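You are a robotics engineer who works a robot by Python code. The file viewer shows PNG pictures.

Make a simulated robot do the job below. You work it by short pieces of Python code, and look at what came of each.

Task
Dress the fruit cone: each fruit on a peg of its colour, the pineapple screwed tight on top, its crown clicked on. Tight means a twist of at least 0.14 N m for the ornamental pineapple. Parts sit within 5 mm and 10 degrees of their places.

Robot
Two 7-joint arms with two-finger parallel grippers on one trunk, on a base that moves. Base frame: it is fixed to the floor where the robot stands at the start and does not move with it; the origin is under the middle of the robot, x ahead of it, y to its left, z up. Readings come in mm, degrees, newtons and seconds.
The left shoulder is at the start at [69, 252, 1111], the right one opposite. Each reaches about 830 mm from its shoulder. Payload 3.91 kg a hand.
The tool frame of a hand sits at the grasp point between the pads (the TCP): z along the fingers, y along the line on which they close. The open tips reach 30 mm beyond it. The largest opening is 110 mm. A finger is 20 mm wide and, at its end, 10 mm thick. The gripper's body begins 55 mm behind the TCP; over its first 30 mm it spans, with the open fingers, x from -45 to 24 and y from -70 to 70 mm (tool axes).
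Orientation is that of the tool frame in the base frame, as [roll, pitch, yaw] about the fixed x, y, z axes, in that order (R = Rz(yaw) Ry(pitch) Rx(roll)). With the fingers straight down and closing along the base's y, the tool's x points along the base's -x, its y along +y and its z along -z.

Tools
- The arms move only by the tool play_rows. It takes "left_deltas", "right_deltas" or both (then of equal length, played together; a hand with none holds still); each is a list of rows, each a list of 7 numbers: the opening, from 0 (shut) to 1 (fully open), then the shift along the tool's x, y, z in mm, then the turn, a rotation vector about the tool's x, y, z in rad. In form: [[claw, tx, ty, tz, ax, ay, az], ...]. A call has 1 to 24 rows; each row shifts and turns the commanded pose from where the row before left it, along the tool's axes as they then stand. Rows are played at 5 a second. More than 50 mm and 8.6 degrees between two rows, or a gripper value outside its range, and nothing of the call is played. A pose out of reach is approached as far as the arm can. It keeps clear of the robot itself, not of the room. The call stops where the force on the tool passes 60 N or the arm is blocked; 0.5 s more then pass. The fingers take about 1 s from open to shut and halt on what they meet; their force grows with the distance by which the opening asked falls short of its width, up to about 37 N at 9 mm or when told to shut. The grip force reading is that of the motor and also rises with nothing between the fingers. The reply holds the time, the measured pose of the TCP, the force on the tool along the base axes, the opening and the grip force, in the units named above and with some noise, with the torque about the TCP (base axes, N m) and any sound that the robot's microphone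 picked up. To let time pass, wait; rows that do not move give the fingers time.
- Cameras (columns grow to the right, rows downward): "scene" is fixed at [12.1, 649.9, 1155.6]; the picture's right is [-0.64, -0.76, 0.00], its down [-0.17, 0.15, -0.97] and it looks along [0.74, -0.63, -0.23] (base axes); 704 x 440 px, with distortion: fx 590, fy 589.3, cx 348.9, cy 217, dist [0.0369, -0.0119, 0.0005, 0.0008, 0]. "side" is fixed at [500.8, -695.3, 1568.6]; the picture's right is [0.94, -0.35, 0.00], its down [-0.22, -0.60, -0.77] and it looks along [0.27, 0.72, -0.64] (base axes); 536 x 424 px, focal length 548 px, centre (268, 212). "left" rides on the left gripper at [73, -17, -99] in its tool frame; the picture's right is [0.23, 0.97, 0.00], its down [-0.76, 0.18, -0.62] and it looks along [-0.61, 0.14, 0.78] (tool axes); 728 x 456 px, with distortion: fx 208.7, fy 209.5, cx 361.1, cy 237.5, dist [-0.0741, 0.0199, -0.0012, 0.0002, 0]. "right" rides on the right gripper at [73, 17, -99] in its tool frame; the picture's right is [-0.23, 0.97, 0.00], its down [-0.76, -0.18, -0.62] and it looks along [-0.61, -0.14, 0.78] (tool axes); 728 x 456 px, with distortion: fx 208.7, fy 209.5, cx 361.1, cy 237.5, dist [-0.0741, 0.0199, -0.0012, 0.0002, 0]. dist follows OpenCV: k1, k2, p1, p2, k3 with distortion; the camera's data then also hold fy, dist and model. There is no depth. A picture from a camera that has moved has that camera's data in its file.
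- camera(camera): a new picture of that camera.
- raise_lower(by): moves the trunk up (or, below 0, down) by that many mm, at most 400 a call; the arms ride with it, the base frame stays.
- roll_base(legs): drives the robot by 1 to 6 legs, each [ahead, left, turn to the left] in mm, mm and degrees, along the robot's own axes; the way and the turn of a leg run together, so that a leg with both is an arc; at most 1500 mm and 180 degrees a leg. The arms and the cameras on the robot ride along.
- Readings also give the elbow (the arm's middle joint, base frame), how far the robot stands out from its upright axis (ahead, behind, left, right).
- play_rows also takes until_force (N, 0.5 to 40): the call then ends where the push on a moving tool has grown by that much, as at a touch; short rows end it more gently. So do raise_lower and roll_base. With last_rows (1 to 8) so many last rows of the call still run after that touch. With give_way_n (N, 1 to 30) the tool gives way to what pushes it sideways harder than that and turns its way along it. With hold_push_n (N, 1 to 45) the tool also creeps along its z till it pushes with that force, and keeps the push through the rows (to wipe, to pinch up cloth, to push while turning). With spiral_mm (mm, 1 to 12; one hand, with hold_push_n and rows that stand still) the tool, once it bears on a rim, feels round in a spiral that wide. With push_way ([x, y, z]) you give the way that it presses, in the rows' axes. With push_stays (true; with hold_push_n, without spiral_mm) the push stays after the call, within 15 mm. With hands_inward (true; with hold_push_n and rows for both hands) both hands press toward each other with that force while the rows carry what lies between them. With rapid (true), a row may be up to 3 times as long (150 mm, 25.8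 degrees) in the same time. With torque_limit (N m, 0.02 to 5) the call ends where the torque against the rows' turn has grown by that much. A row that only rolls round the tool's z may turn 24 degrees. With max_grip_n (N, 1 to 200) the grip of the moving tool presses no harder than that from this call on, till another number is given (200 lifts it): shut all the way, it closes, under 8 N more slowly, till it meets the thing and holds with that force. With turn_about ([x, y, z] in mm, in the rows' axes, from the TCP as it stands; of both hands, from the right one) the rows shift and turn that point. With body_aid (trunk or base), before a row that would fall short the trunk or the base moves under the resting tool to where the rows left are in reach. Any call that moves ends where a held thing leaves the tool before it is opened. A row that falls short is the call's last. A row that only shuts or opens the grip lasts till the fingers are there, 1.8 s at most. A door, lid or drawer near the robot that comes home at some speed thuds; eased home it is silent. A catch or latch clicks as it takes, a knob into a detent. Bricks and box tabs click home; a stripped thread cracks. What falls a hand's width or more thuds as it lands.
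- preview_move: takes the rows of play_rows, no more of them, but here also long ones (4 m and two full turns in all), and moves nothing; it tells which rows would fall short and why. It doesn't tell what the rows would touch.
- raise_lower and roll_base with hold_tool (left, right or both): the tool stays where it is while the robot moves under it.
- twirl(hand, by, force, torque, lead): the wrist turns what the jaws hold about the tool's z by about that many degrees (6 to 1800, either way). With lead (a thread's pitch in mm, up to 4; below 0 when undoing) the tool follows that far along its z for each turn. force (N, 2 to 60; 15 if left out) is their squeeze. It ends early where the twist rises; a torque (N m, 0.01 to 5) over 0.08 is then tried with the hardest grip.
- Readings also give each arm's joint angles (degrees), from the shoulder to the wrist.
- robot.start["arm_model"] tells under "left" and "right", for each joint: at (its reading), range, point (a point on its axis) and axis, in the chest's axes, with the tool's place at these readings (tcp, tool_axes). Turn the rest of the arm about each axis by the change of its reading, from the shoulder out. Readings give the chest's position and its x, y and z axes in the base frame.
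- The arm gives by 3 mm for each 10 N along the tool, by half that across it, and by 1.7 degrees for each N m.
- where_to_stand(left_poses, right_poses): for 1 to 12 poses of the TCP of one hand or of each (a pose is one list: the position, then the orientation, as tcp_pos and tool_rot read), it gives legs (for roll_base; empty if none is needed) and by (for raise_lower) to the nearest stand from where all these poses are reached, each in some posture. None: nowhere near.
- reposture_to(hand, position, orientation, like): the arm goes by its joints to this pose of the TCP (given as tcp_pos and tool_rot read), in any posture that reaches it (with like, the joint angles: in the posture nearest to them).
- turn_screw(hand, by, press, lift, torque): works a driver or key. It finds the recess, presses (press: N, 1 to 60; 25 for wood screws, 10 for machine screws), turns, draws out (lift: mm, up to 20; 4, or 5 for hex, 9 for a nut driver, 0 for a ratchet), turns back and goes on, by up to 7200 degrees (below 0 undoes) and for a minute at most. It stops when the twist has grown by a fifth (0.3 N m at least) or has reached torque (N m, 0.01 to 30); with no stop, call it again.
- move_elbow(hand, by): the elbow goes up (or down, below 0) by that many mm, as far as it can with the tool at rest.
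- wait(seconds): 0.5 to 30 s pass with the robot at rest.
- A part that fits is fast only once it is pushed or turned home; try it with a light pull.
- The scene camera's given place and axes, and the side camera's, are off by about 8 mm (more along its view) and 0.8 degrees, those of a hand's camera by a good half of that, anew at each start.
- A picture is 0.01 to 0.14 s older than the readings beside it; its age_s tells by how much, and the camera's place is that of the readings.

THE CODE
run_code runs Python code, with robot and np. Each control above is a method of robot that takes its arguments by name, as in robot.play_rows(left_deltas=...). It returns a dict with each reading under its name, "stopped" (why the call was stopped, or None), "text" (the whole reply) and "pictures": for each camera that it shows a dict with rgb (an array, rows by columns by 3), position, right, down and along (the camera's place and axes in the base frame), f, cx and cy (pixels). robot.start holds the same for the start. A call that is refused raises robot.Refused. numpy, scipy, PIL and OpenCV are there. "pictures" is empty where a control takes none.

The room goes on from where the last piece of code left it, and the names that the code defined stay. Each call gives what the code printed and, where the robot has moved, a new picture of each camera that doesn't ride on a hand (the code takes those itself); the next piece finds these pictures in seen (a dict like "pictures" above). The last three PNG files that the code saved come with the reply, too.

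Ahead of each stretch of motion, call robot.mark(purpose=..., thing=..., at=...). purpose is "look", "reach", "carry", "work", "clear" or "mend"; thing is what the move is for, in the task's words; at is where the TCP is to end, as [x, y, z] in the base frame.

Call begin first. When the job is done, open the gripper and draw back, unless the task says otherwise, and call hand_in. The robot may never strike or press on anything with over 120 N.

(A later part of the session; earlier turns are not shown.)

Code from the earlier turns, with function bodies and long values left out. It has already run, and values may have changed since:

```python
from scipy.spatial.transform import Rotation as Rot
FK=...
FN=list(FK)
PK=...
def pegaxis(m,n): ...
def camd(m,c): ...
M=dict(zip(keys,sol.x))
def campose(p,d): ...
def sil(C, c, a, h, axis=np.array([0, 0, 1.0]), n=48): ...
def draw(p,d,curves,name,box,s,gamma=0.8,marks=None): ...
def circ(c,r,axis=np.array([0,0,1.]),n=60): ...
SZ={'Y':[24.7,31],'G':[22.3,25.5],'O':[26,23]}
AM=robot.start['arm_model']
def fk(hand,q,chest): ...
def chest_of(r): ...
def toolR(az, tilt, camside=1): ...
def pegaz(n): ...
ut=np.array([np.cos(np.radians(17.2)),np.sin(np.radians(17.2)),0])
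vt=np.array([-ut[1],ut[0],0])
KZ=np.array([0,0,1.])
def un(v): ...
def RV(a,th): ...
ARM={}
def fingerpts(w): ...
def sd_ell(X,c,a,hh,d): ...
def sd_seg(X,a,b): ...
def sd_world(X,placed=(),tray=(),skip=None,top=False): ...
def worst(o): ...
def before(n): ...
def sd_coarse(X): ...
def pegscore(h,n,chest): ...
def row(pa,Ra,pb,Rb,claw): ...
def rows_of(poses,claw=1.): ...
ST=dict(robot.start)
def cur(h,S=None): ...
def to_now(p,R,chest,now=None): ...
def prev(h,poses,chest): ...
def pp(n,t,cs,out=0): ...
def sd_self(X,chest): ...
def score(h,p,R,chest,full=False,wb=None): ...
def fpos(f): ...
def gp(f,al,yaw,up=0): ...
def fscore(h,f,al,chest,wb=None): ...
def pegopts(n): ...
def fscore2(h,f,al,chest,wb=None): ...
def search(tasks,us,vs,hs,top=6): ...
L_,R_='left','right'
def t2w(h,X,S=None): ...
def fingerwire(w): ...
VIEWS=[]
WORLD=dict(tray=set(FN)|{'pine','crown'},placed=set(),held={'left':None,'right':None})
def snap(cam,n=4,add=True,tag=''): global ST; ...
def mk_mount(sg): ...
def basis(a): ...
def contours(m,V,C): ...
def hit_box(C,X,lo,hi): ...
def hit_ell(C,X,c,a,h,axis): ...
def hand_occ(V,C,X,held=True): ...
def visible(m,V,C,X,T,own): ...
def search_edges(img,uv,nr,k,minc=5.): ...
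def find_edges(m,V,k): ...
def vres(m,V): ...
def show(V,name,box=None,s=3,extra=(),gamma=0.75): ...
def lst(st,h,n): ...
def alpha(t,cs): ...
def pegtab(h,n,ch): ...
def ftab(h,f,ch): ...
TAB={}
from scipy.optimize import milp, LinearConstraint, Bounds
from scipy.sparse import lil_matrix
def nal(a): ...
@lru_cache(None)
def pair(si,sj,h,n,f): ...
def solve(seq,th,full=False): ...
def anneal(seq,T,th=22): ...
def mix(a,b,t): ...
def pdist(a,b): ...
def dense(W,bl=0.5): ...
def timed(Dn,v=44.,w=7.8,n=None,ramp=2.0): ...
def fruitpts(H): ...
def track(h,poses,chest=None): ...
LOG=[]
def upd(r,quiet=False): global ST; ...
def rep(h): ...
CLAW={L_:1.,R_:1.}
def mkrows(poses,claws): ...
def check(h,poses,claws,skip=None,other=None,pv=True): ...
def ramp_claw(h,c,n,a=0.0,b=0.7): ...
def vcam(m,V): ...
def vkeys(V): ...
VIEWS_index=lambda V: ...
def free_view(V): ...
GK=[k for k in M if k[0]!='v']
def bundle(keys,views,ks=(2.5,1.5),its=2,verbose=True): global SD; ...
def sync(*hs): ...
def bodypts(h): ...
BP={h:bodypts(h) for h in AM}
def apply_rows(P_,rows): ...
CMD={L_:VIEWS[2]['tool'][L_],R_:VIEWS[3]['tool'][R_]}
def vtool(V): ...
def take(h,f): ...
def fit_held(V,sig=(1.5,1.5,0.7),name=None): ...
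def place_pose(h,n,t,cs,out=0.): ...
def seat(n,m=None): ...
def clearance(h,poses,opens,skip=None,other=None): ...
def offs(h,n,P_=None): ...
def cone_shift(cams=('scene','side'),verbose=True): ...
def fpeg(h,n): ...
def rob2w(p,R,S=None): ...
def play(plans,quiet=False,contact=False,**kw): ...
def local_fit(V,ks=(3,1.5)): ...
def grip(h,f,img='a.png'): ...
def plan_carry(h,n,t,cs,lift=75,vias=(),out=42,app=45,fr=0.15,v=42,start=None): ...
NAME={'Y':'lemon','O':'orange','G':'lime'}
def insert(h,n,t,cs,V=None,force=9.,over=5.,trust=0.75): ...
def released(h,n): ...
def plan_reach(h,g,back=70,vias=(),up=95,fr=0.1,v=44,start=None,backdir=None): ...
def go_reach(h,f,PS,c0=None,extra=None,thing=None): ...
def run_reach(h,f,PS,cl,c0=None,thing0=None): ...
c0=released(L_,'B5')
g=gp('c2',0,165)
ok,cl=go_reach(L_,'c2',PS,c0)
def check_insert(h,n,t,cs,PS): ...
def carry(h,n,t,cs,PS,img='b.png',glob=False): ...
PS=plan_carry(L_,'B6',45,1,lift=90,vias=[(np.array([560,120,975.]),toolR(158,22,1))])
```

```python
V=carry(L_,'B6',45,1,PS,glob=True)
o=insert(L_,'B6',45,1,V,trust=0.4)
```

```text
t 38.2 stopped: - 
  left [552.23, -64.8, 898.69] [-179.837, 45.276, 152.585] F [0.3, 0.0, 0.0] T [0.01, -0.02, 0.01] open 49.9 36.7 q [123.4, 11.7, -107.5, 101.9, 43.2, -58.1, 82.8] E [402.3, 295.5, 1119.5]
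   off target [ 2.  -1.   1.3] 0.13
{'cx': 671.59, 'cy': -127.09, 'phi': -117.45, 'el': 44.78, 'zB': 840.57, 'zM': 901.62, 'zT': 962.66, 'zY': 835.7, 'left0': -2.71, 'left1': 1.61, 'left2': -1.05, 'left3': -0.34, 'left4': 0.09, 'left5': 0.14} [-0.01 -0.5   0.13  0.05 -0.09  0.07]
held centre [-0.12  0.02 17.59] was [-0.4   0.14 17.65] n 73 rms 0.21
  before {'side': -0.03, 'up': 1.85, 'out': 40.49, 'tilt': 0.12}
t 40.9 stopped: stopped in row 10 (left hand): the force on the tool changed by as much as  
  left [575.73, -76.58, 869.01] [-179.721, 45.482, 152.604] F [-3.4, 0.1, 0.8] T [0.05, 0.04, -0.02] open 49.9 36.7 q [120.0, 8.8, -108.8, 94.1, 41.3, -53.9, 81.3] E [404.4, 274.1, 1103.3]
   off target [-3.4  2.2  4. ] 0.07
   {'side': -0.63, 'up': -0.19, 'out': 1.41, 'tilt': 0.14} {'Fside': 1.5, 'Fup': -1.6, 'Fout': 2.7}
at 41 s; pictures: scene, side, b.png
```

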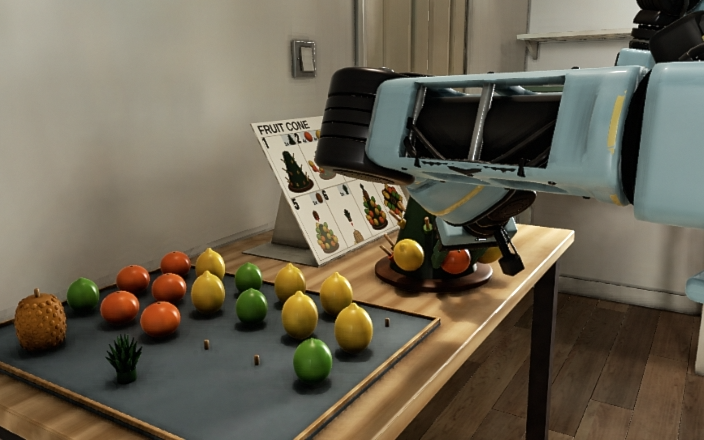

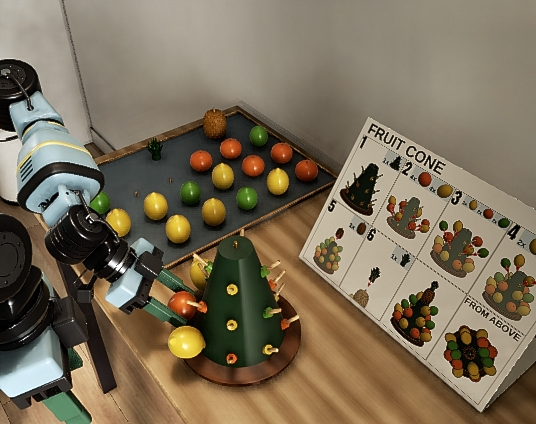

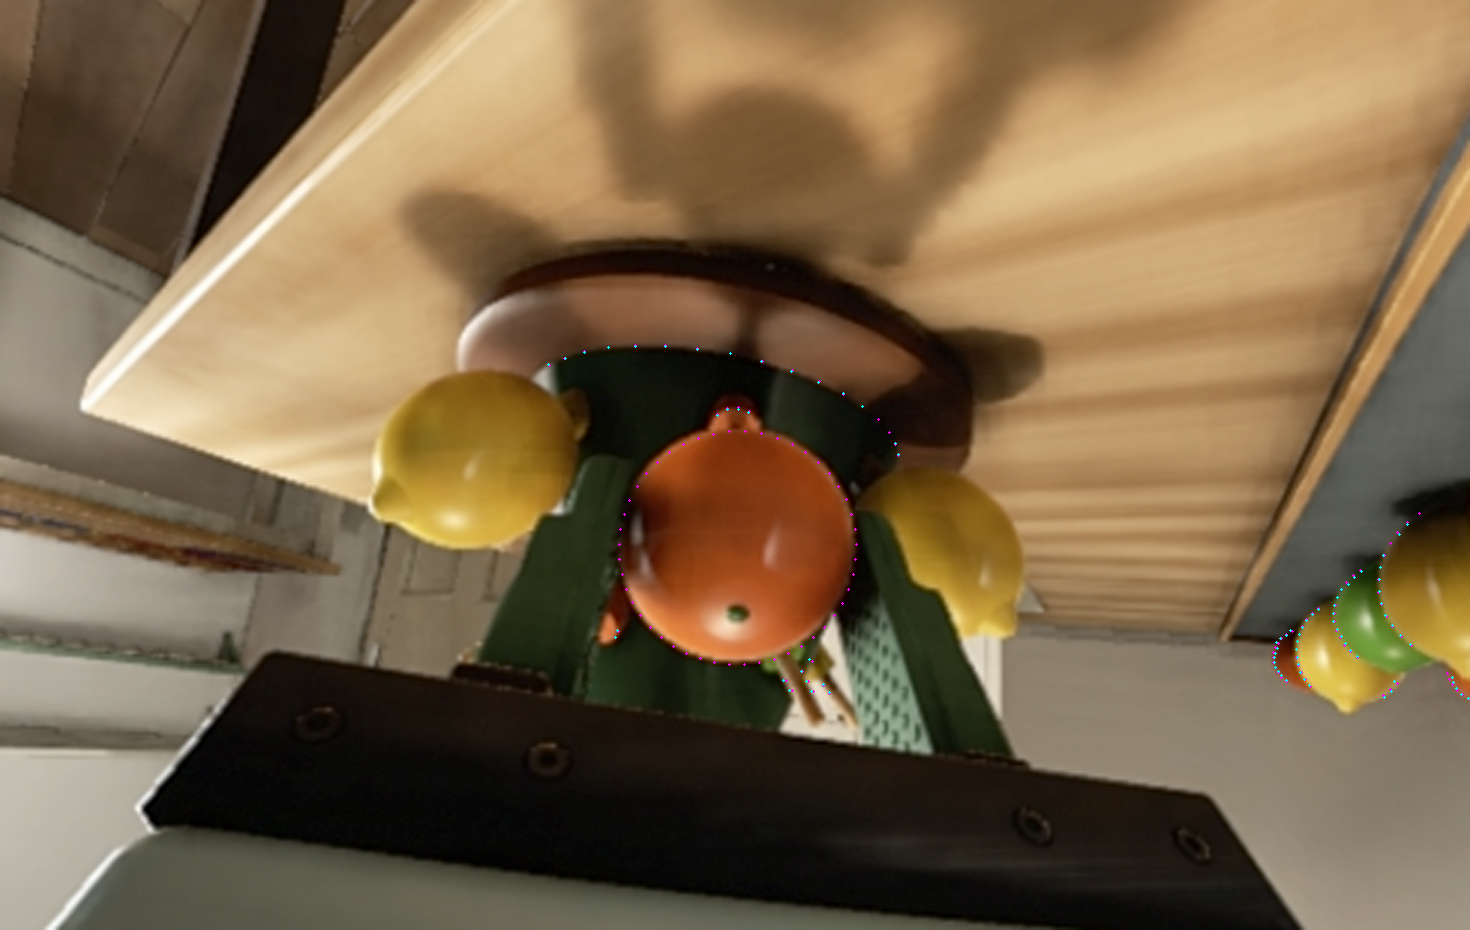

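```python
BOT={'Y':29.8,'G':25.3,'O':23.1}
def seat(n,m=None):
    c,d=pegaxis(m or M,n); return c+d*BOT[PK[n]]
def offs(h,n,P_=None):
    p,R=P_ or cur(h); H=WORLD['held'][h]; c,d=pegaxis(M,n); a=R@H['ax']; b=p+R@H['c']-a*BOT[PK[n]]; v=b-c
    t=un(np.cross(KZ,d)); w=np.cross(d,t)
    return dict(side=round(float(v@t),2),up=round(float(v@w),2),out=round(float(v@d),2),tilt=round(float(np.degrees(np.arccos(min(1,a@d)))),2))
print(offs(L_,'B6'))
FN_all=list(FN)
def solve(seq,th,full=False):
    K=len(seq); var=[]; PNs=[n for n in PK if n not in DONE]; FNs=[f for f in FN if f in WORLD['tray']]
    for j in range(K):
        for i in(j,j-1):
            if i<0: continue
            for h in AM:
                for n in PNs:
                    if max(TAB[seq[j]][h,n].values())<th-8: continue
                    for f in FNs:
                        if FK[f]==PK[n]:
                            s,o=pair(seq[i],seq[j],h,n,f)
                            if s>=th-8: var.append((n,f,h,i,j,s,o))
                s=min(TAB[seq[i]][h,'pine'][0],TAB[seq[j]][h,'top'][0],TAB[seq[j]][h,'crown'][0])
                if j==K-1 and s>=th-8: var.append(('top','pine',h,i,j,s,None))
    nv=len(var)
    if nv==0: return -1e9
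    N=nv+2*K; rows=[];lo=[];hi=[]
    def con(d,l,u): rows.append(d);lo.append(l);hi.append(u)
    for n in PNs+['top']: con({k:1 for k,v in enumerate(var) if v[0]==n},0,1)
    for f in FNs: con({k:1 for k,v in enumerate(var) if v[1]==f},0,1)
    for j in range(1,K):
        for h in AM: con({k:1 for k,v in enumerate(var) if v[2]==h and v[4]==j and v[3]==j-1},0,1)
    con({nv+j:1 for j in range(K)},1,1); con({nv+K+j:1 for j in range(K)},1,1)
    for n in PNs:
        for j in range(K):
            d={k:1 for k,v in enumerate(var) if v[0]==n and v[4]==j}
            if not d: continue
            if n[0]=='B': con({**d,**{nv+i:-1 for i in range(j,K)}},-9,0)
            if n[0]=='M': con({**d,**{nv+i:-1 for i in range(j+1)}},-9,0); con({**d,**{nv+K+i:-1 for i in range(j,K)}},-9,0)
            if n[0]=='T': con({**d,**{nv+K+i:-1 for i in range(j+1)}},-9,0)
    A=lil_matrix((len(rows),N))
    for r,d in enumerate(rows):
        for k,v in d.items(): A[r,k]=v
    c=np.zeros(N); c[:nv]=[-(100-max(0,th-v[5])*4+0.05*min(v[5],35)-(1 if v[3]!=v[4] else 0)) for v in var]
    r=milp(c,constraints=LinearConstraint(A.tocsr(),lo,hi),integrality=np.ones(N),bounds=Bounds(0,1),options=dict(time_limit=2))
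    if r.x is None: return -1e9
    if full: return -r.fun,sorted([v for k,v in enumerate(var) if r.x[k]>0.5],key=lambda v:(v[4],'BMTt'.index(v[0][0]),v[3]))
    return -r.fun
DONE={'B5','B6','B7'}
for init,T in (([(0,0,0),(340,-50,15),(200,100,0),(250,-50,-15),(150,-50,-15)],120),([(0,0,0),(340,-50,15),(150,50,0),(300,-50,15),(100,0,0),(250,-50,-15)],180)):
    b=anneal(init,T,21); print(b)
    for v in solve(b[1],21,True)[1]: print('   ',v[:5],round(v[5]),v[6])
```

```text
{'side': -0.63, 'up': -0.19, 'out': 0.25, 'tilt': 0.14}
(1554.435952889312, [(0, 0, 0), (340, -50, 15), (200, 100, 0), (250, -50, -15), (0, -150, -15)])
    ('B4', 'c3', 'left', 1, 1) 23 (45, 1)
    ('B2', 'b4', 'right', 1, 1) 20 (32, -1)
    ('B3', 'a2', 'right', 1, 1) 23 (32, -1)
    ('B0', 'a5', 'right', 1, 2) 24 (32, -1)
    ('B1', 'b0', 'right', 2, 2) 28 (32, 1)
    ('M4', 'c5', 'left', 1, 2) 22 (45, -1)
    ('M0', 'b1', 'right', 2, 2) 31 (22, -1)
    ('M1', 'a3', 'right', 2, 2) 23 (22, -1)
    ('M2', 'c4', 'left', 3, 3) 16 (22, -1)
    ('M3', 'a4', 'left', 3, 3) 37 (32, 1)
    ('M5', 'b5', 'left', 3, 3) 16 (22, -1)
    ('T1', 'c0', 'right', 2, 3) 22 (22, -1)
    ('T2', 'b3', 'left', 3, 3) 28 (32, 1)
    ('T0', 'a1', 'left', 4, 4) 22 (22, -1)
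    ('T3', 'b2', 'left', 4, 4) 25 (22, -1)
    ('top', 'pine', 'left', 3, 4) 17 None
(1574.5565803011718, [(0, 0, 0), (340, -50, 15), (340, 100, -15), (340, 0, 15), (50, 100, 15), (200, -100, 0)])
    ('B2', 'a5', 'right', 1, 1) 24 (32, -1)
    ('B3', 'b3', 'right', 1, 1) 24 (32, -1)
    ('B0', 'b4', 'right', 1, 2) 20 (32, -1)
    ('B4', 'b5', 'left', 2, 2) 37 (45, 1)
    ('B1', 'a1', 'right', 2, 2) 25 (32, 1)
    ('M3', 'a4', 'left', 2, 2) 36 (45, 1)
    ('M4', 'c5', 'left', 2, 2) 21 (35, -1)
    ('M1', 'a3', 'right', 2, 2) 22 (22, -1)
    ('M2', 'c3', 'right', 3, 3) 20 (22, -1)
    ('M5', 'c4', 'right', 3, 4) 16 (22, -1)
    ('M0', 'b0', 'right', 4, 4) 40 (35, -1)
    ('T0', 'b1', 'right', 4, 4) 35 (35, -1)
    ('T3', 'c0', 'right', 4, 4) 20 (22, -1)
    ('T1', 'b2', 'right', 4, 5) 25 (22, -1)
    ('T2', 'a2', 'left', 5, 5) 37 (45, 1)
    ('top', 'pine', 'left', 5, 5) 18 None
at 41 s; pictures: none, as the robot has not moved
```

```python
for init,T in (([(0,0,0),(340,100,-15),(300,-50,15),(50,100,15),(200,-100,0)],120),([(0,0,0),(250,100,0),(300,-50,15),(100,50,0),(200,-100,0)],100)):
    b=anneal(init,T,19); print(b)
    for v in solve(b[1],19,True)[1]: print('   ',v[:5],round(v[5]),v[6])
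```

```text
(1500.8177639723403, [(0, 0, 0), (340, -50, 15), (340, 100, 0), (100, 100, 0), (200, -100, 0)])
    ('B4', 'c4', 'left', 1, 1) 23 (45, 1)
    ('B2', 'a5', 'right', 1, 1) 24 (32, -1)
    ('B3', 'b3', 'right', 1, 1) 24 (32, -1)
    ('B1', 'a4', 'right', 2, 2) 26 (32, -1)
    ('M1', 'a3', 'right', 2, 2) 21 (22, -1)
    ('M2', 'b4', 'right', 2, 2) 21 (22, -1)
    ('M3', 'b1', 'right', 2, 2) 19 (32, 1)
    ('M4', 'c5', 'left', 2, 3) 25 (45, 1)
    ('M5', 'c3', 'right', 2, 3) 19 (22, -1)
    ('M0', 'a1', 'right', 3, 3) 35 (35, -1)
    ('T0', 'b0', 'right', 3, 3) 34 (22, -1)
    ('T3', 'c0', 'right', 3, 3) 22 (22, -1)
    ('T1', 'b2', 'right', 3, 4) 17 (22, -1)
    ('T2', 'a2', 'left', 4, 4) 37 (45, 1)
    ('top', 'pine', 'left', 4, 4) 18 None
(1494.9882746544565, [(0, 0, 0), (200, 100, 15), (300, -50, 15), (100, 100, 0), (200, -100, 0)])
    ('B1', 'a2', 'right', 1, 1) 26 (32, -1)
    ('B2', 'c3', 'right', 1, 2) 25 (32, -1)
    ('B4', 'c4', 'left', 2, 2) 22 (45, 1)
    ('B3', 'b1', 'right', 2, 2) 20 (32, -1)
    ('M3', 'a4', 'left', 2, 2) 21 (45, 1)
    ('M1', 'a3', 'right', 2, 2) 23 (45, -1)
    ('M2', 'a5', 'right', 2, 2) 22 (22, -1)
    ('M4', 'c5', 'left', 2, 3) 17 (35, -1)
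    ('M5', 'b4', 'right', 2, 3) 19 (22, -1)
    ('M0', 'a1', 'right', 3, 3) 35 (35, -1)
    ('T0', 'b0', 'right', 3, 3) 34 (22, -1)
    ('T3', 'c0', 'right', 3, 3) 22 (22, -1)
    ('T1', 'b2', 'right', 3, 4) 17 (22, -1)
    ('T2', 'b3', 'left', 4, 4) 38 (32, 1)
    ('top', 'pine', 'left', 4, 4) 18 None
at 41 s; pictures: none, as the robot has not moved
```

```python
def plan_park(h,park,back=75,vias=(),v=44,backdir=None):
    P_=CMD[h]; W=[P_,(P_[0]+(-P_[1][:,2] if backdir is None else backdir)*back,P_[1])]+list(vias)+[park]
    return timed(dense(W,[(0.4,0.5)]+[0.5]*len(vias)),v=v)
def run_park(h,PS,c0,thing):
    robot.mark(purpose='clear',thing=thing,at=[float(v) for v in PS[-1][0]])
    play({h:([CMD[h],CMD[h]],[c0])},quiet=True,contact=True)
    r=play({h:(PS,c0)})
    if r['stopped']: raise RuntimeError('stopped')
def chk(h,PS,c,other=None):
    o0=ST[h+'_opening']; ST[h+'_opening']=np.ravel(c)[0]*110; ok=check(h,PS,c,other=other); ST[h+'_opening']=o0; return ok
c0=released(L_,'B6'); park=(np.array([440.,300,1040]),toolR(175,8,1))
PS=plan_park(L_,park)
if chk(L_,PS,c0): run_park(L_,PS,c0,'orange')
def stand_xy(u,v): return (ut*u+vt*v)[:2]
def leg_to(u,v,hd):
    x,y,h0=ST['robot x, y, heading']; d=np.r_[stand_xy(u,v)-[x,y],0]; turn=hd-h0
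    th=np.radians(turn); k=1 if abs(th)<1e-6 else (th/2)/np.sin(th/2)
    b=RV(KZ,-np.radians(h0+turn/2))@d*k
    return [float(b[0]),float(b[1]),float(turn)]
print(leg_to(340,-50,15), RV(KZ,-np.radians(ST['robot x, y, heading'][2]))@np.r_[stand_xy(340,-50),0])
```

```text
left 13 rows; clearance finger: B6=4@1 B5=6@0 B7=6@0 | body: M4=46@0 M5=46@0 B6=47@0 | other (2, 188)
  margins [34, 34, 36, 35, 29, 25, 22, 19, 18, 18, 19, 21, 22, 22]
  preview: every row is in reach
t 41.8 stopped: - 
t 44.8 stopped: - 
  left [439.05, 299.69, 1039.12] [-179.772, 8.209, 174.986] F [-0.1, -0.2, -0.6] T [0.01, -0.03, 0.02] open 60.9 0.0 q [148.7, 64.7, -101.7, 121.1, 102.0, -91.1, 50.7] E [219.9, 538.7, 1183.4]
   off target [-0.9 -0.3 -0.9] 0.31
[343.6286749957392, 9.252574826832, 15.2] [339.39  53.96   0.  ]
at 45 s; pictures: scene, side
```

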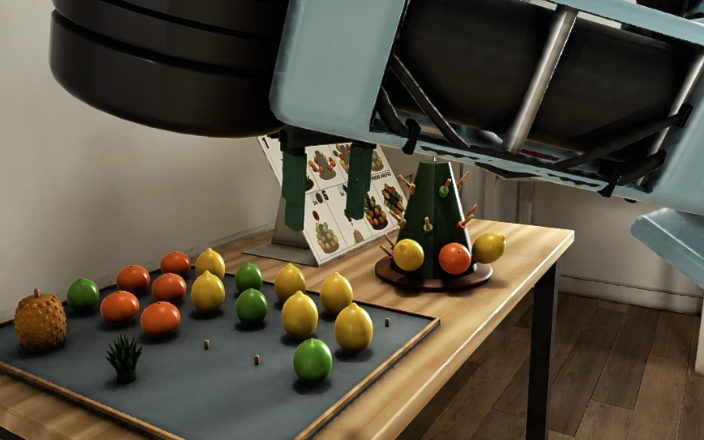

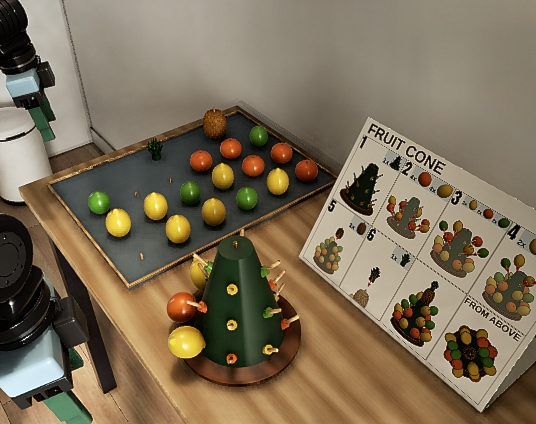

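```python
def drive(u,v,hd,purpose,thing,at):
    robot.mark(purpose=purpose,thing=thing,at=[float(x) for x in at])
    old={h:cur(h) for h in AM}; lg=leg_to(u,v,hd); r=robot.roll_base(legs=[lg]); upd({k:v for k,v in r.items() if 'joints allow' not in k}); sync(L_,R_)
    for h in AM: CMD[h]=cur(h); rep(h)
    x,y,a=ST['robot x, y, heading']; print('leg',np.round(lg),'stand',np.round([np.array([x,y,0])@ut,np.array([x,y,0])@vt,a],1),'chest',ST['chest position'],ST['stands out'])
    return r
r=drive(335,-50,15,'reach','orange',gp('a5',13,215)[0])
V=snap(R_,tag='F1 park'); local_fit(V); show(V,'a.png',None,2)
V=snap(L_,tag='F1 park'); local_fit(V); show(V,'b.png',None,2);
```

```text
t 47.4 stopped: None 
  left [685.27, 460.02, 1039.06] [-179.979, 8.126, -169.701] F [0.8, 0.6, -0.4] T [-0.02, 0.0, 0.03] open 60.9 0.0 q [148.7, 64.6, -101.8, 121.1, 101.9, -91.1, 50.8] E [408.9, 634.1, 1185.1]
  right [837.78, -143.41, 1077.87] [179.836, 9.729, -164.572] F [-0.6, 0.3, -0.3] T [0.0, -0.04, 0.03] open 59.7 0.1 q [152.0, 67.6, -97.6, 120.4, -75.5, 97.1, -126.9] E [679.9, -422.4, 1187.1]
leg [339.   8.  15.] stand [342.7 -47.7  15.3] chest [391.4, 67.5, 1115.9] [478.0, 301.0, 610.0, 618.0]
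  view F1 park 339 0.39 [ 0.56  0.37  0.31  0.02 -0.05  0.16]
  view F1 park 348 0.28 [-0.02 -0.06  0.05  0.1   0.02  0.  ]
at 47 s; pictures: scene, side, a.png, b.png
```

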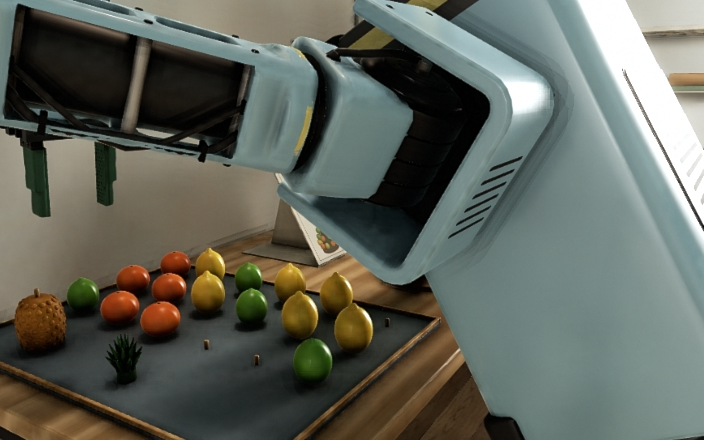

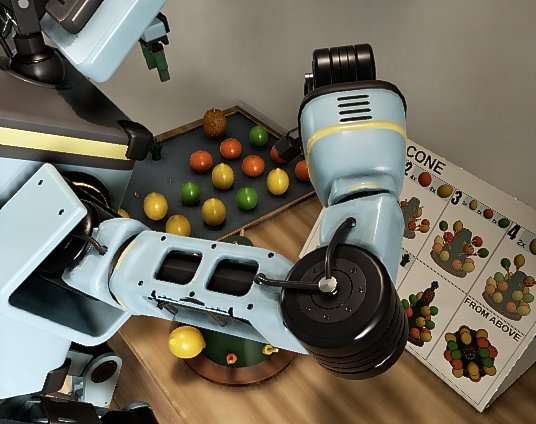

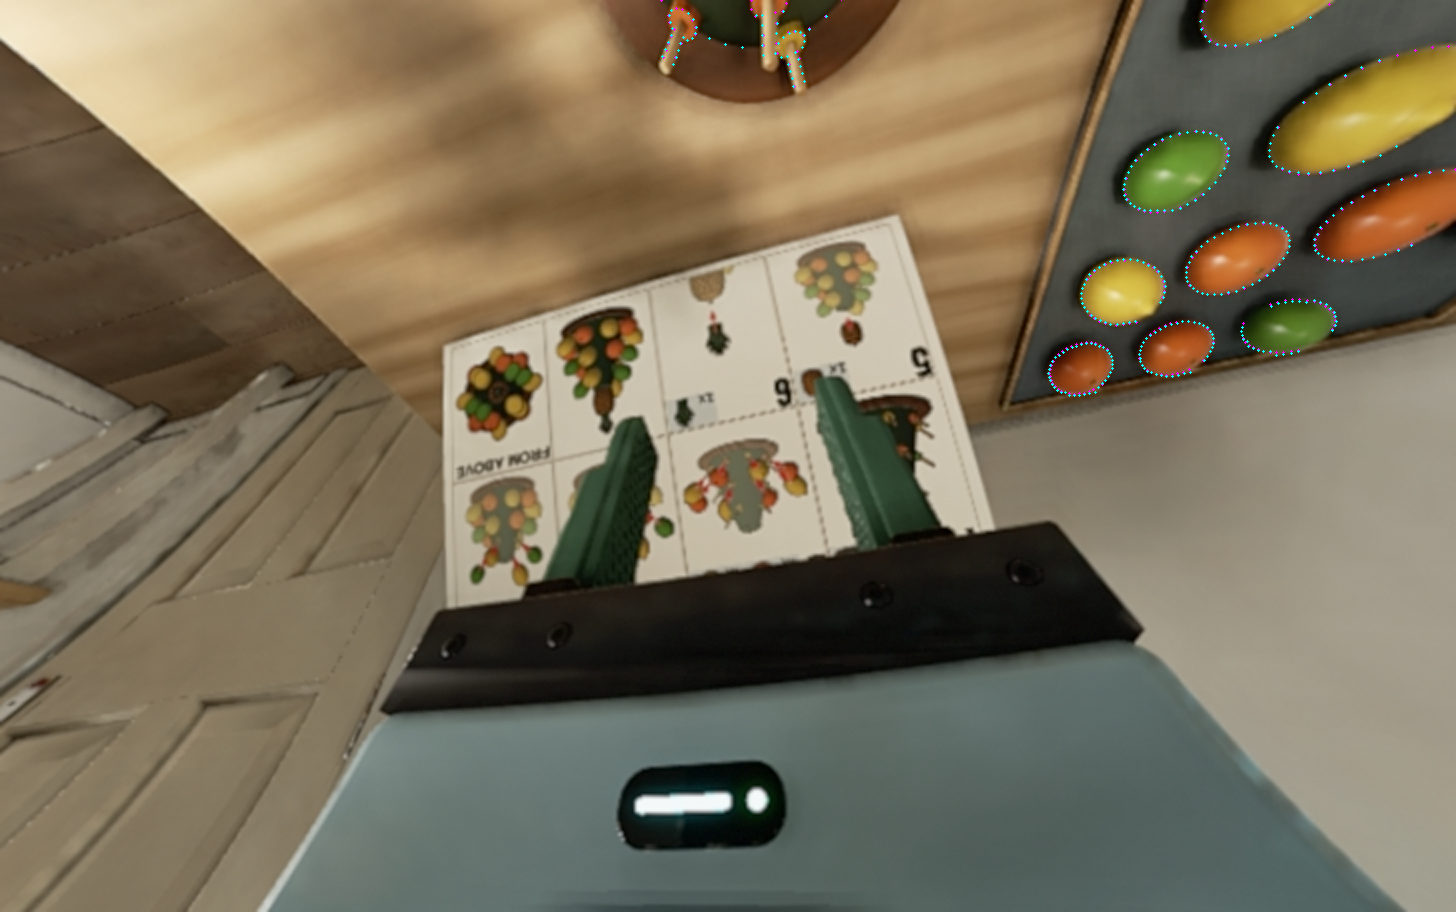

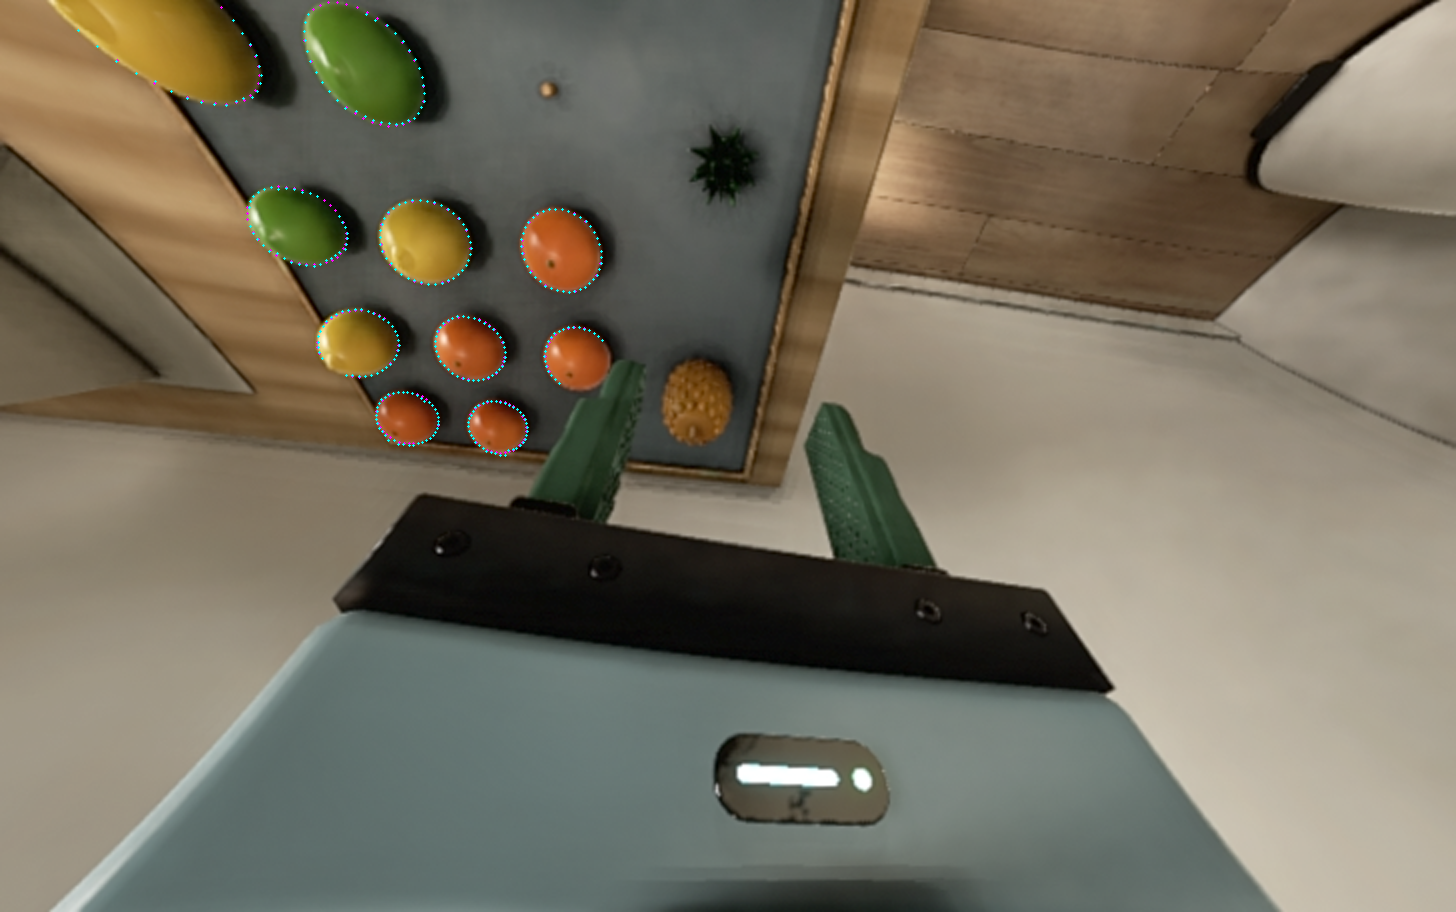

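```python
def jac(h,q,ch):
    p,R,pts,ax=fk(h,q,ch); return p,R,np.vstack([np.cross(ax,p-pts).T/1000,ax.T]),pts
def simulate(h,q,poses,ch,kn=0.0,sub=4):
    q=np.array(q,float); rg=ARM[h]['rg']; mid=rg.mean(1); half=(rg[:,1]-rg[:,0])/2; out=[q.copy()]
    for a,b in zip(poses[:-1],poses[1:]):
        for t in np.linspace(0,1,sub+1)[1:]:
            T=mix(a,b,t)
            for it in range(3):
                p,R,J,_=jac(h,q,ch); e=np.r_[(T[0]-p)/1000,Rot.from_matrix(T[1]@R.T).as_rotvec()]
                Jp=J.T@np.linalg.inv(J@J.T+1e-5*np.eye(6)); dq=Jp@e
                if it==0: dq+=(np.eye(7)-Jp@J)@(-kn*((q-mid)/half)**3)
                q=np.clip(q+np.degrees(dq),rg[:,0],rg[:,1])
        out.append(q.copy())
    return np.array(out)
for h in AM:
    Ls=[robot.start]+[l for l in LOG if 'time' in l]
    for a,b in zip(Ls[:-1],Ls[1:]):
        A,B=cur(h,a),cur(h,b)
        if pdist(A,B)[0]<60 or a['robot x, y, heading']!=b['robot x, y, heading'] and abs(a['robot x, y, heading'][0]-b['robot x, y, heading'][0])>5: continue
        n=int((b['time']-a['time'])*5); ps=[mix(A,B,t) for t in np.linspace(0,1,n)]; ch=chest_of(b)
        print(h,b['time'],np.array(b[h+'_joint angles'][:4]),b[h+'_elbow'][2],[round(fk(h,simulate(h,a[h+'_joint angles'],ps,ch,kn)[-1],ch)[2][3][2]) for kn in(0,0.02,0.1)])
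ch=chest_of(ST); cv=[]
for h in AM:
    p,R,pts,ax=fk(h,ST[h+'_joint angles'],ch); S,E,W=pts[1],pts[3],pts[5]
    cv+=[circ(E+ax[3]*s,62,ax[3]) for s in(-55,55)]+[circ(S+(E-S)*t,50,un(E-S),30) for t in(0.35,0.55,0.75)]+[circ(E+(W-E)*t,58,un(W-E),30) for t in(0.6,0.75)]
a=draw(seen['scene'],camd(M,'scene'),cv,'a.png',(0,0,704,440),2); draw(seen['side'],camd(M,'side'),cv,'b.png',(0,0,536,424),2);
```

```text
left 21.4 [ 135.1   44.6 -106.4   83.6] 1179.2 [1250, 1233, 1224]
left 23.0 [ 126.6   43.8 -112.5   83.9] 1125.9 [1121, 1104, 1067]
left 26.7 [111.7  24.7 -91.1  77.6] 1065.2 [1069, 1045, 999]
left 33.9 [ 119.4   31.7 -106.7   52.1] 1100.2 [1102, 1077, 1045]
left 38.2 [ 123.4   11.7 -107.5  101.9] 1119.5 [1111, 1061, 996]
left 44.8 [ 148.7   64.7 -101.7  121.1] 1183.4 [1189, 1159, 1126]
right 2.4 [122.3 -11.6 -93.4  52.4] 1134.0 [1113, 1122, 1131]
right 3.8 [114.4 -12.9 -98.   49.3] 1081.8 [1084, 1084, 1082]
right 7.5 [ 122.6   50.5 -107.1  125.6] 1112.5 [1110, 1101, 1081]
right 16.0 [150.2  67.9 -97.1 120.7] 1187.2 [1191, 1170, 1146]
at 47 s; pictures: a.png, b.png
```

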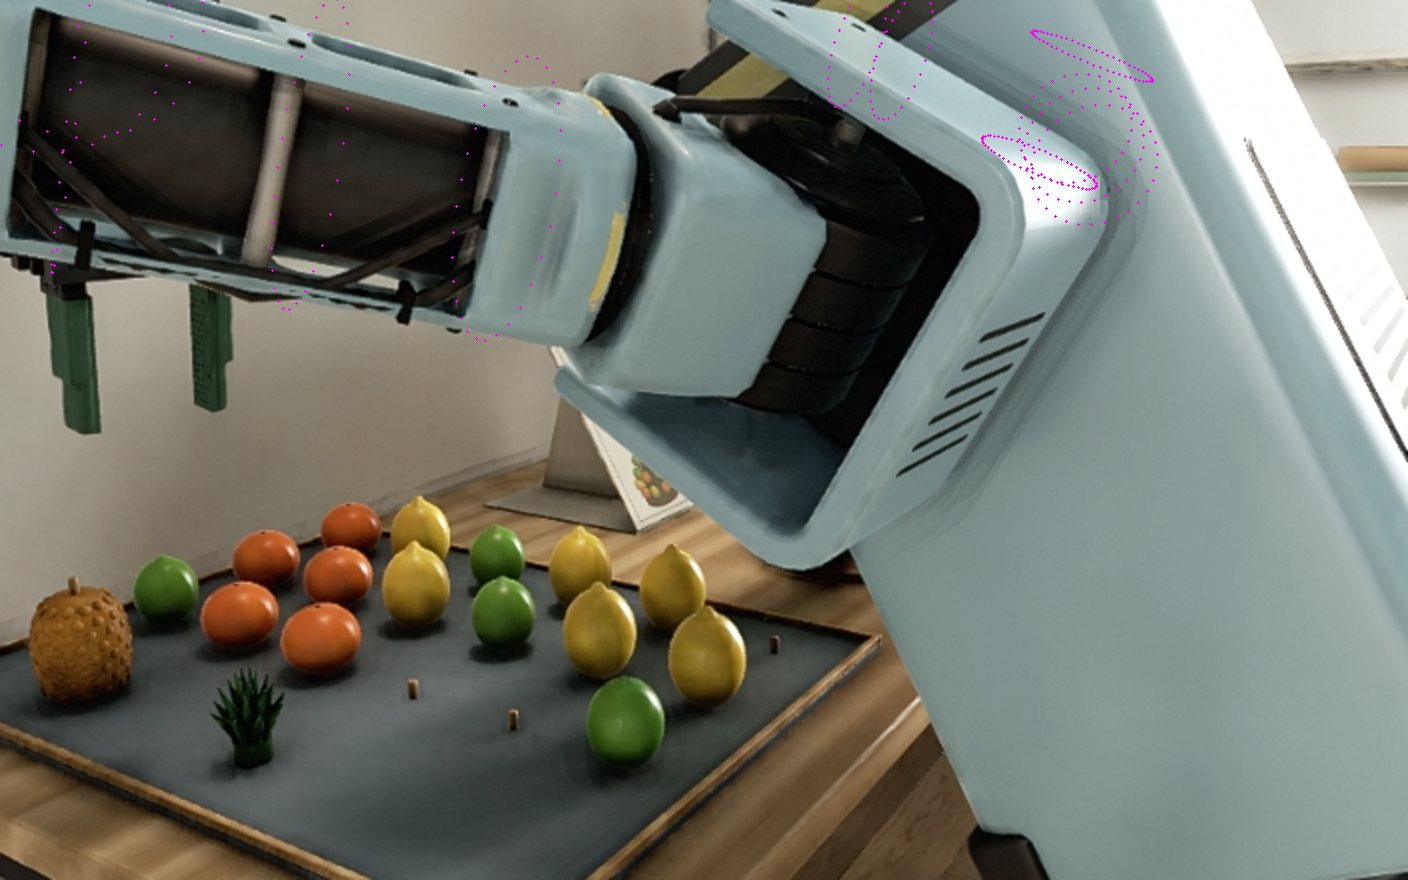

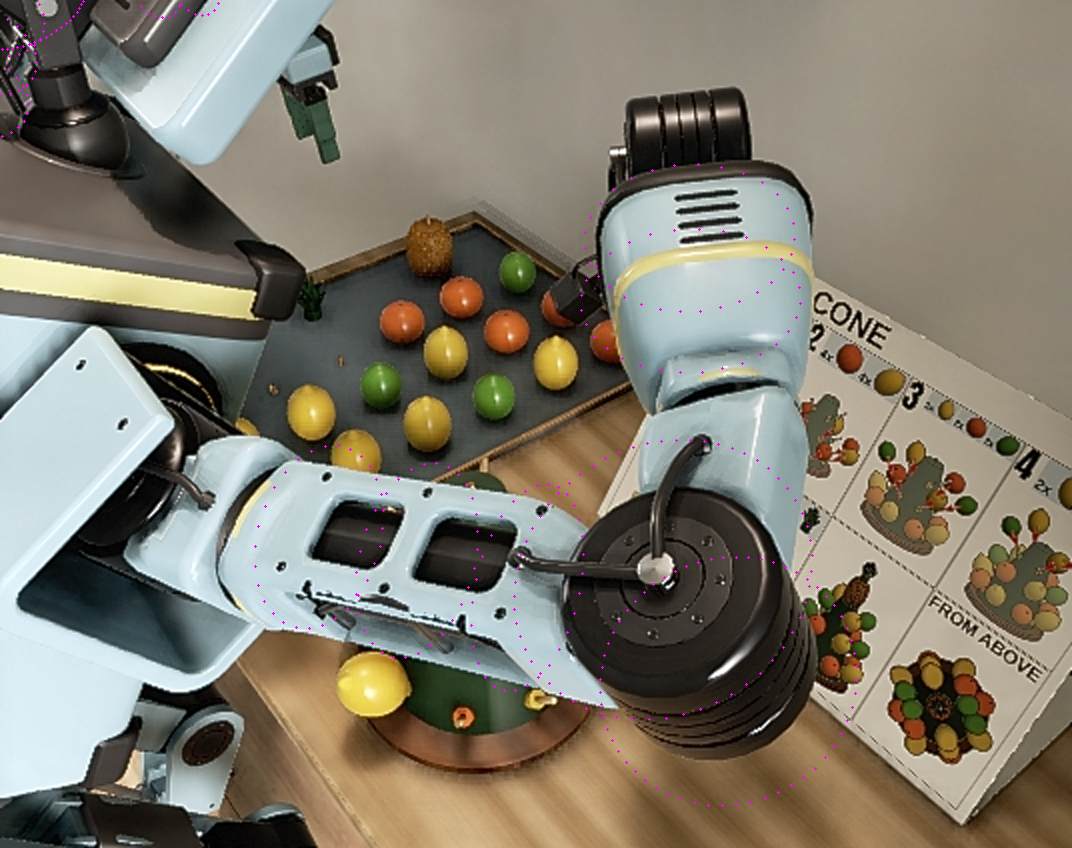

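```python
def UV(u,v,z): return ut*u+vt*v+KZ*z
def armpts(h,q,ch):
    p,R,pts,ax=fk(h,q,ch); S,E,W=pts[1],pts[3],pts[5]
    X=[S+(E-S)*t for t in np.linspace(0.2,0.9,9)]+[E]+[E+(W-E)*t for t in np.linspace(0.15,1,10)]
    return np.array(X),np.array([52]*9+[66]+[45,45,48,55,62,62,62,58,50,55])
def armcheck(h,poses,q=None,ch=None,quiet=False):
    ch=ch or chest_of(ST); Q=simulate(h,ST[h+'_joint angles'] if q is None else q,poses,ch); w={}; o=L_ if h==R_ else R_
    Xo,ro=armpts(o,ST[o+'_joint angles'],chest_of(ST)); po,Ro=cur(o); Zo=BP[o][::7]@Ro.T+po; oth=999
    for i,qq in enumerate(Q):
        X,rad=armpts(h,qq,ch)
        for k,v in sd_world(X,WORLD['placed'],WORLD['tray'],top=WORLD.get('top',False)).items():
            d=(v-rad).min()
            if d<w.get(k,(999,))[0]: w[k]=(d,i,int((v-rad).argmin()))
        oth=min(oth,(np.linalg.norm(X[:,None]-Xo[None],axis=-1)-rad[:,None]-ro[None]).min(),(np.linalg.norm(X[:,None]-Zo[None],axis=-1)-rad[:,None]).min())
    rg=ARM[h]['rg']; mg=np.minimum(Q-rg[:,0],rg[:,1]-Q); i,j=np.unravel_index(mg.argmin(),mg.shape)
    if not quiet: print('  arm:',' '.join(f'{k}={v[0]:.0f}@{v[1]}/{v[2]}' for k,v in sorted(w.items(),key=lambda kv:kv[1][0])[:3]),f'other={oth:.0f} | least margin j{j+1} {mg.min():.0f}@{i} | max step {np.abs(np.diff(Q,axis=0)).max():.0f} | end q',Q[-1].round().astype(int),'E',fk(h,Q[-1],ch)[2][3].round())
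    return Q
def check(h,poses,claws,skip=None,other=None,pv=True):
    claws=np.broadcast_to(claws,len(poses)-1); H=WORLD['held'][h]
    op=np.r_[ST[h+'_opening'],claws*110] if H is None else 2*H['a']
    print(h,len(poses)-1,'rows;',clearance(h,poses,op,skip,other)); armcheck(h,poses)
    if pv:
        rows=mkrows(poses,claws)
        if len(rows)>24: rows=mkrows(poses[::2]+([poses[-1]] if len(poses)%2==0 else []),0.5)
        t=robot.preview_move(**{h+'_deltas':rows})['text']; print('  preview:',t); return t.startswith('every')
def check_insert(h,n,t,cs,PS):
    ps=[place_pose(h,n,t,cs,o) for o in(42,28,14,0)]; H=WORLD['held'][h]
    print('  insert:',clearance(h,ps,2*H['a'],skip=n)); armcheck(h,PS+ps[1:])
    rows=mkrows(PS[:-1:2]+[PS[-1]]+ps[2:],0); t=robot.preview_move(**{h+'_deltas':rows})['text']; print('  preview:',t); return t.startswith('every')
g=gp('a5',13,215); PS=plan_reach(R_,g,back=0,vias=[(UV(850,-80,1030),toolR(210,13,1))],up=100)
ok,cl=go_reach(R_,'a5',PS)
```

```text
right 15 rows; finger: a5=8@14 table=10@15 b5=17@15 | body: a4=39@15 a5=45@15 b4=52@15 | other (9, 184)
  arm: cone=31@15/7 leaflet=47@15/15 T2=65@15/6 other=202 | least margin j6 18@0 | max step 9 | end q [ 119    2 -105   59  -90   66 -142] E [ 793.  -68. 1096.]
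  preview: every row is in reach
at 47 s; pictures: scene, side
```

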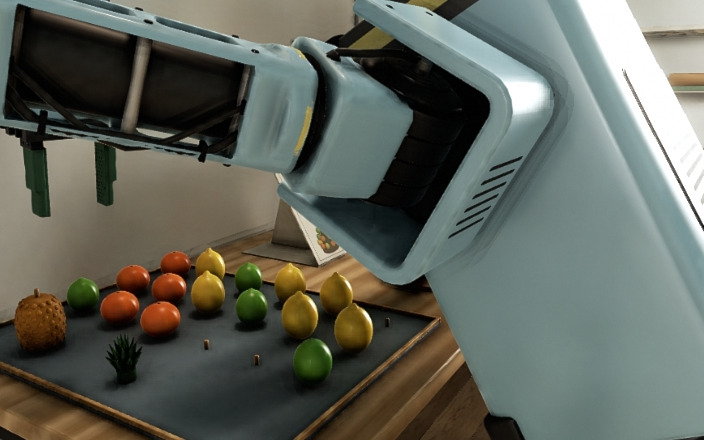

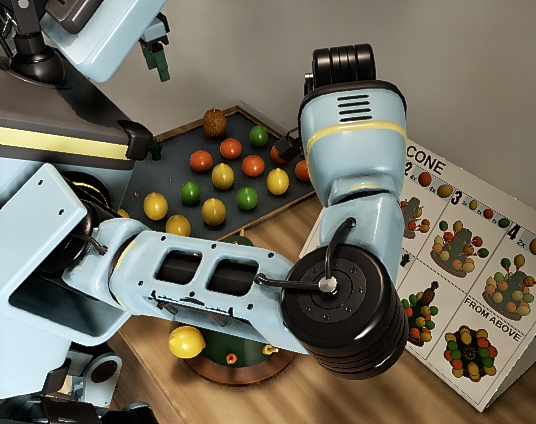

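```python
pre=(g[0]-g[1][:,2]*55,g[1]); PS=plan_reach(R_,pre,back=0,vias=[(UV(850,-80,1030),toolR(210,13,1))],up=55)
Q=armcheck(R_,PS); print(clearance(R_,PS,68))
robot.mark(purpose='reach',thing='orange',at=[float(v) for v in g[0]])
play({R_:(PS,68/110)})
PS=timed(dense([CMD[R_],g]),v=30); Q=armcheck(R_,PS)
X,rad=armpts(R_,Q[-1],chest_of(ST)); cl_=(sd_world(X)['cone']-rad).min()
if cl_>20:
    play({R_:(PS,68/110)}); grip(R_,'a5')
```

```text
arm: cone=48@14/2 leaflet=62@14/15 T3=85@14/3 other=203 | least margin j6 18@0 | max step 9 | end q [ 125    5 -104   66  -88   70 -139] E [ 797.  -86. 1129.]
finger: a5=28@14 b5=39@14 a4=43@14 | body: a4=80@14 leaflet=83@7.5 b4=99@14 | other (10, 184)
t 50.7 stopped: - 
  right [945.99, 222.66, 898.99] [-179.881, 12.96, -144.745] F [-0.3, -0.1, 0.2] T [-0.02, 0.02, 0.0] open 67.6 0.1 q [124.3, 5.4, -103.0, 65.2, -88.7, 70.8, -139.4] E [796.8, -83.8, 1129.5]
   off target [ 2.  -0.   0.9] 0.26
  arm: cone=30@4/7 leaflet=46@4/15 T2=64@4/6 other=216 | least margin j2 25@4 | max step 3 | end q [ 119    2 -105   59  -91   67 -142] E [ 793.  -68. 1095.]
t 52.1 stopped: - 
  right [953.67, 229.98, 845.12] [-179.927, 12.99, -144.726] F [-0.5, 0.2, -0.3] T [0.02, 0.01, 0.0] open 67.6 0.2 q [118.8, 2.6, -104.7, 59.1, -91.1, 66.8, -141.6] E [792.7, -70.1, 1094.6]
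   off target [-0.5  0.2  0.7] 0.27
  view at a5 132 0.55 [ 0.3   0.38 -0.47  0.06  0.02  0.06]
  fruit in tool [-0.16 -0.78 17.21]
t 53.2 stopped: - 
  right [954.32, 229.41, 845.72] [-179.779, 12.903, -145.18] F [0.5, -0.2, -0.2] T [-0.01, -0.03, -0.02] open 47.9 36.5 q [118.8, 2.6, -104.7, 59.1, -91.1, 66.8, -141.2] E [792.7, -70.1, 1094.6]
   off target [ 0.4 -0.5  1. ] 0.39
Traceback (most recent call last):
  File "code53", line 9, in <module>
    play({R_:(PS,68/110)}); grip(R_,'a5')
                            ~~~~^^^^^^^^^
  File "code40", line 37, in grip
    if abs(ST[h+'_opening']-(w-1.2))>2.5: raise RuntimeError('odd width')
                                          ^^^^^^^^^^^^^^^^^^^^^^^^^^^^^^^
RuntimeError: odd width
at 53 s; pictures: scene, side
```

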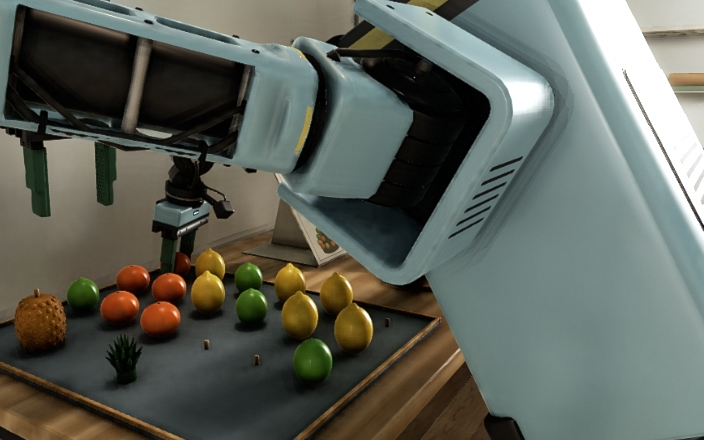

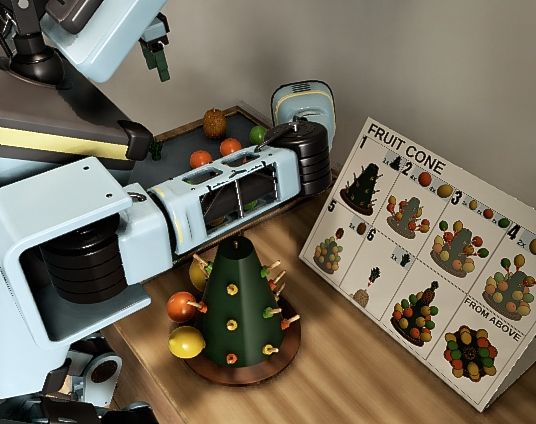

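```python
H=WORLD['held'][R_]; H['c'][1]*=0.3; print(H)
V=snap(R_,add=False); c=fit_held(V,name='a.png')
Va=[W for W in VIEWS if W['tag']=='at a5'][0]; show(Va,'b.png',(270,140,470,300),5);
```

```text
{'f': 'a5', 'c': array([ 0.19,  0.15, 17.23]), 'ax': array([-0.22, -0.  , -0.97]), 'a': np.float64(26.037912419311738), 'h': np.float64(23.54755536575684)}
held centre [-1.79 -0.69 20.23] was [ 0.19  0.15 17.23] n 65 rms 0.33
at 53 s; pictures: a.png, b.png
```

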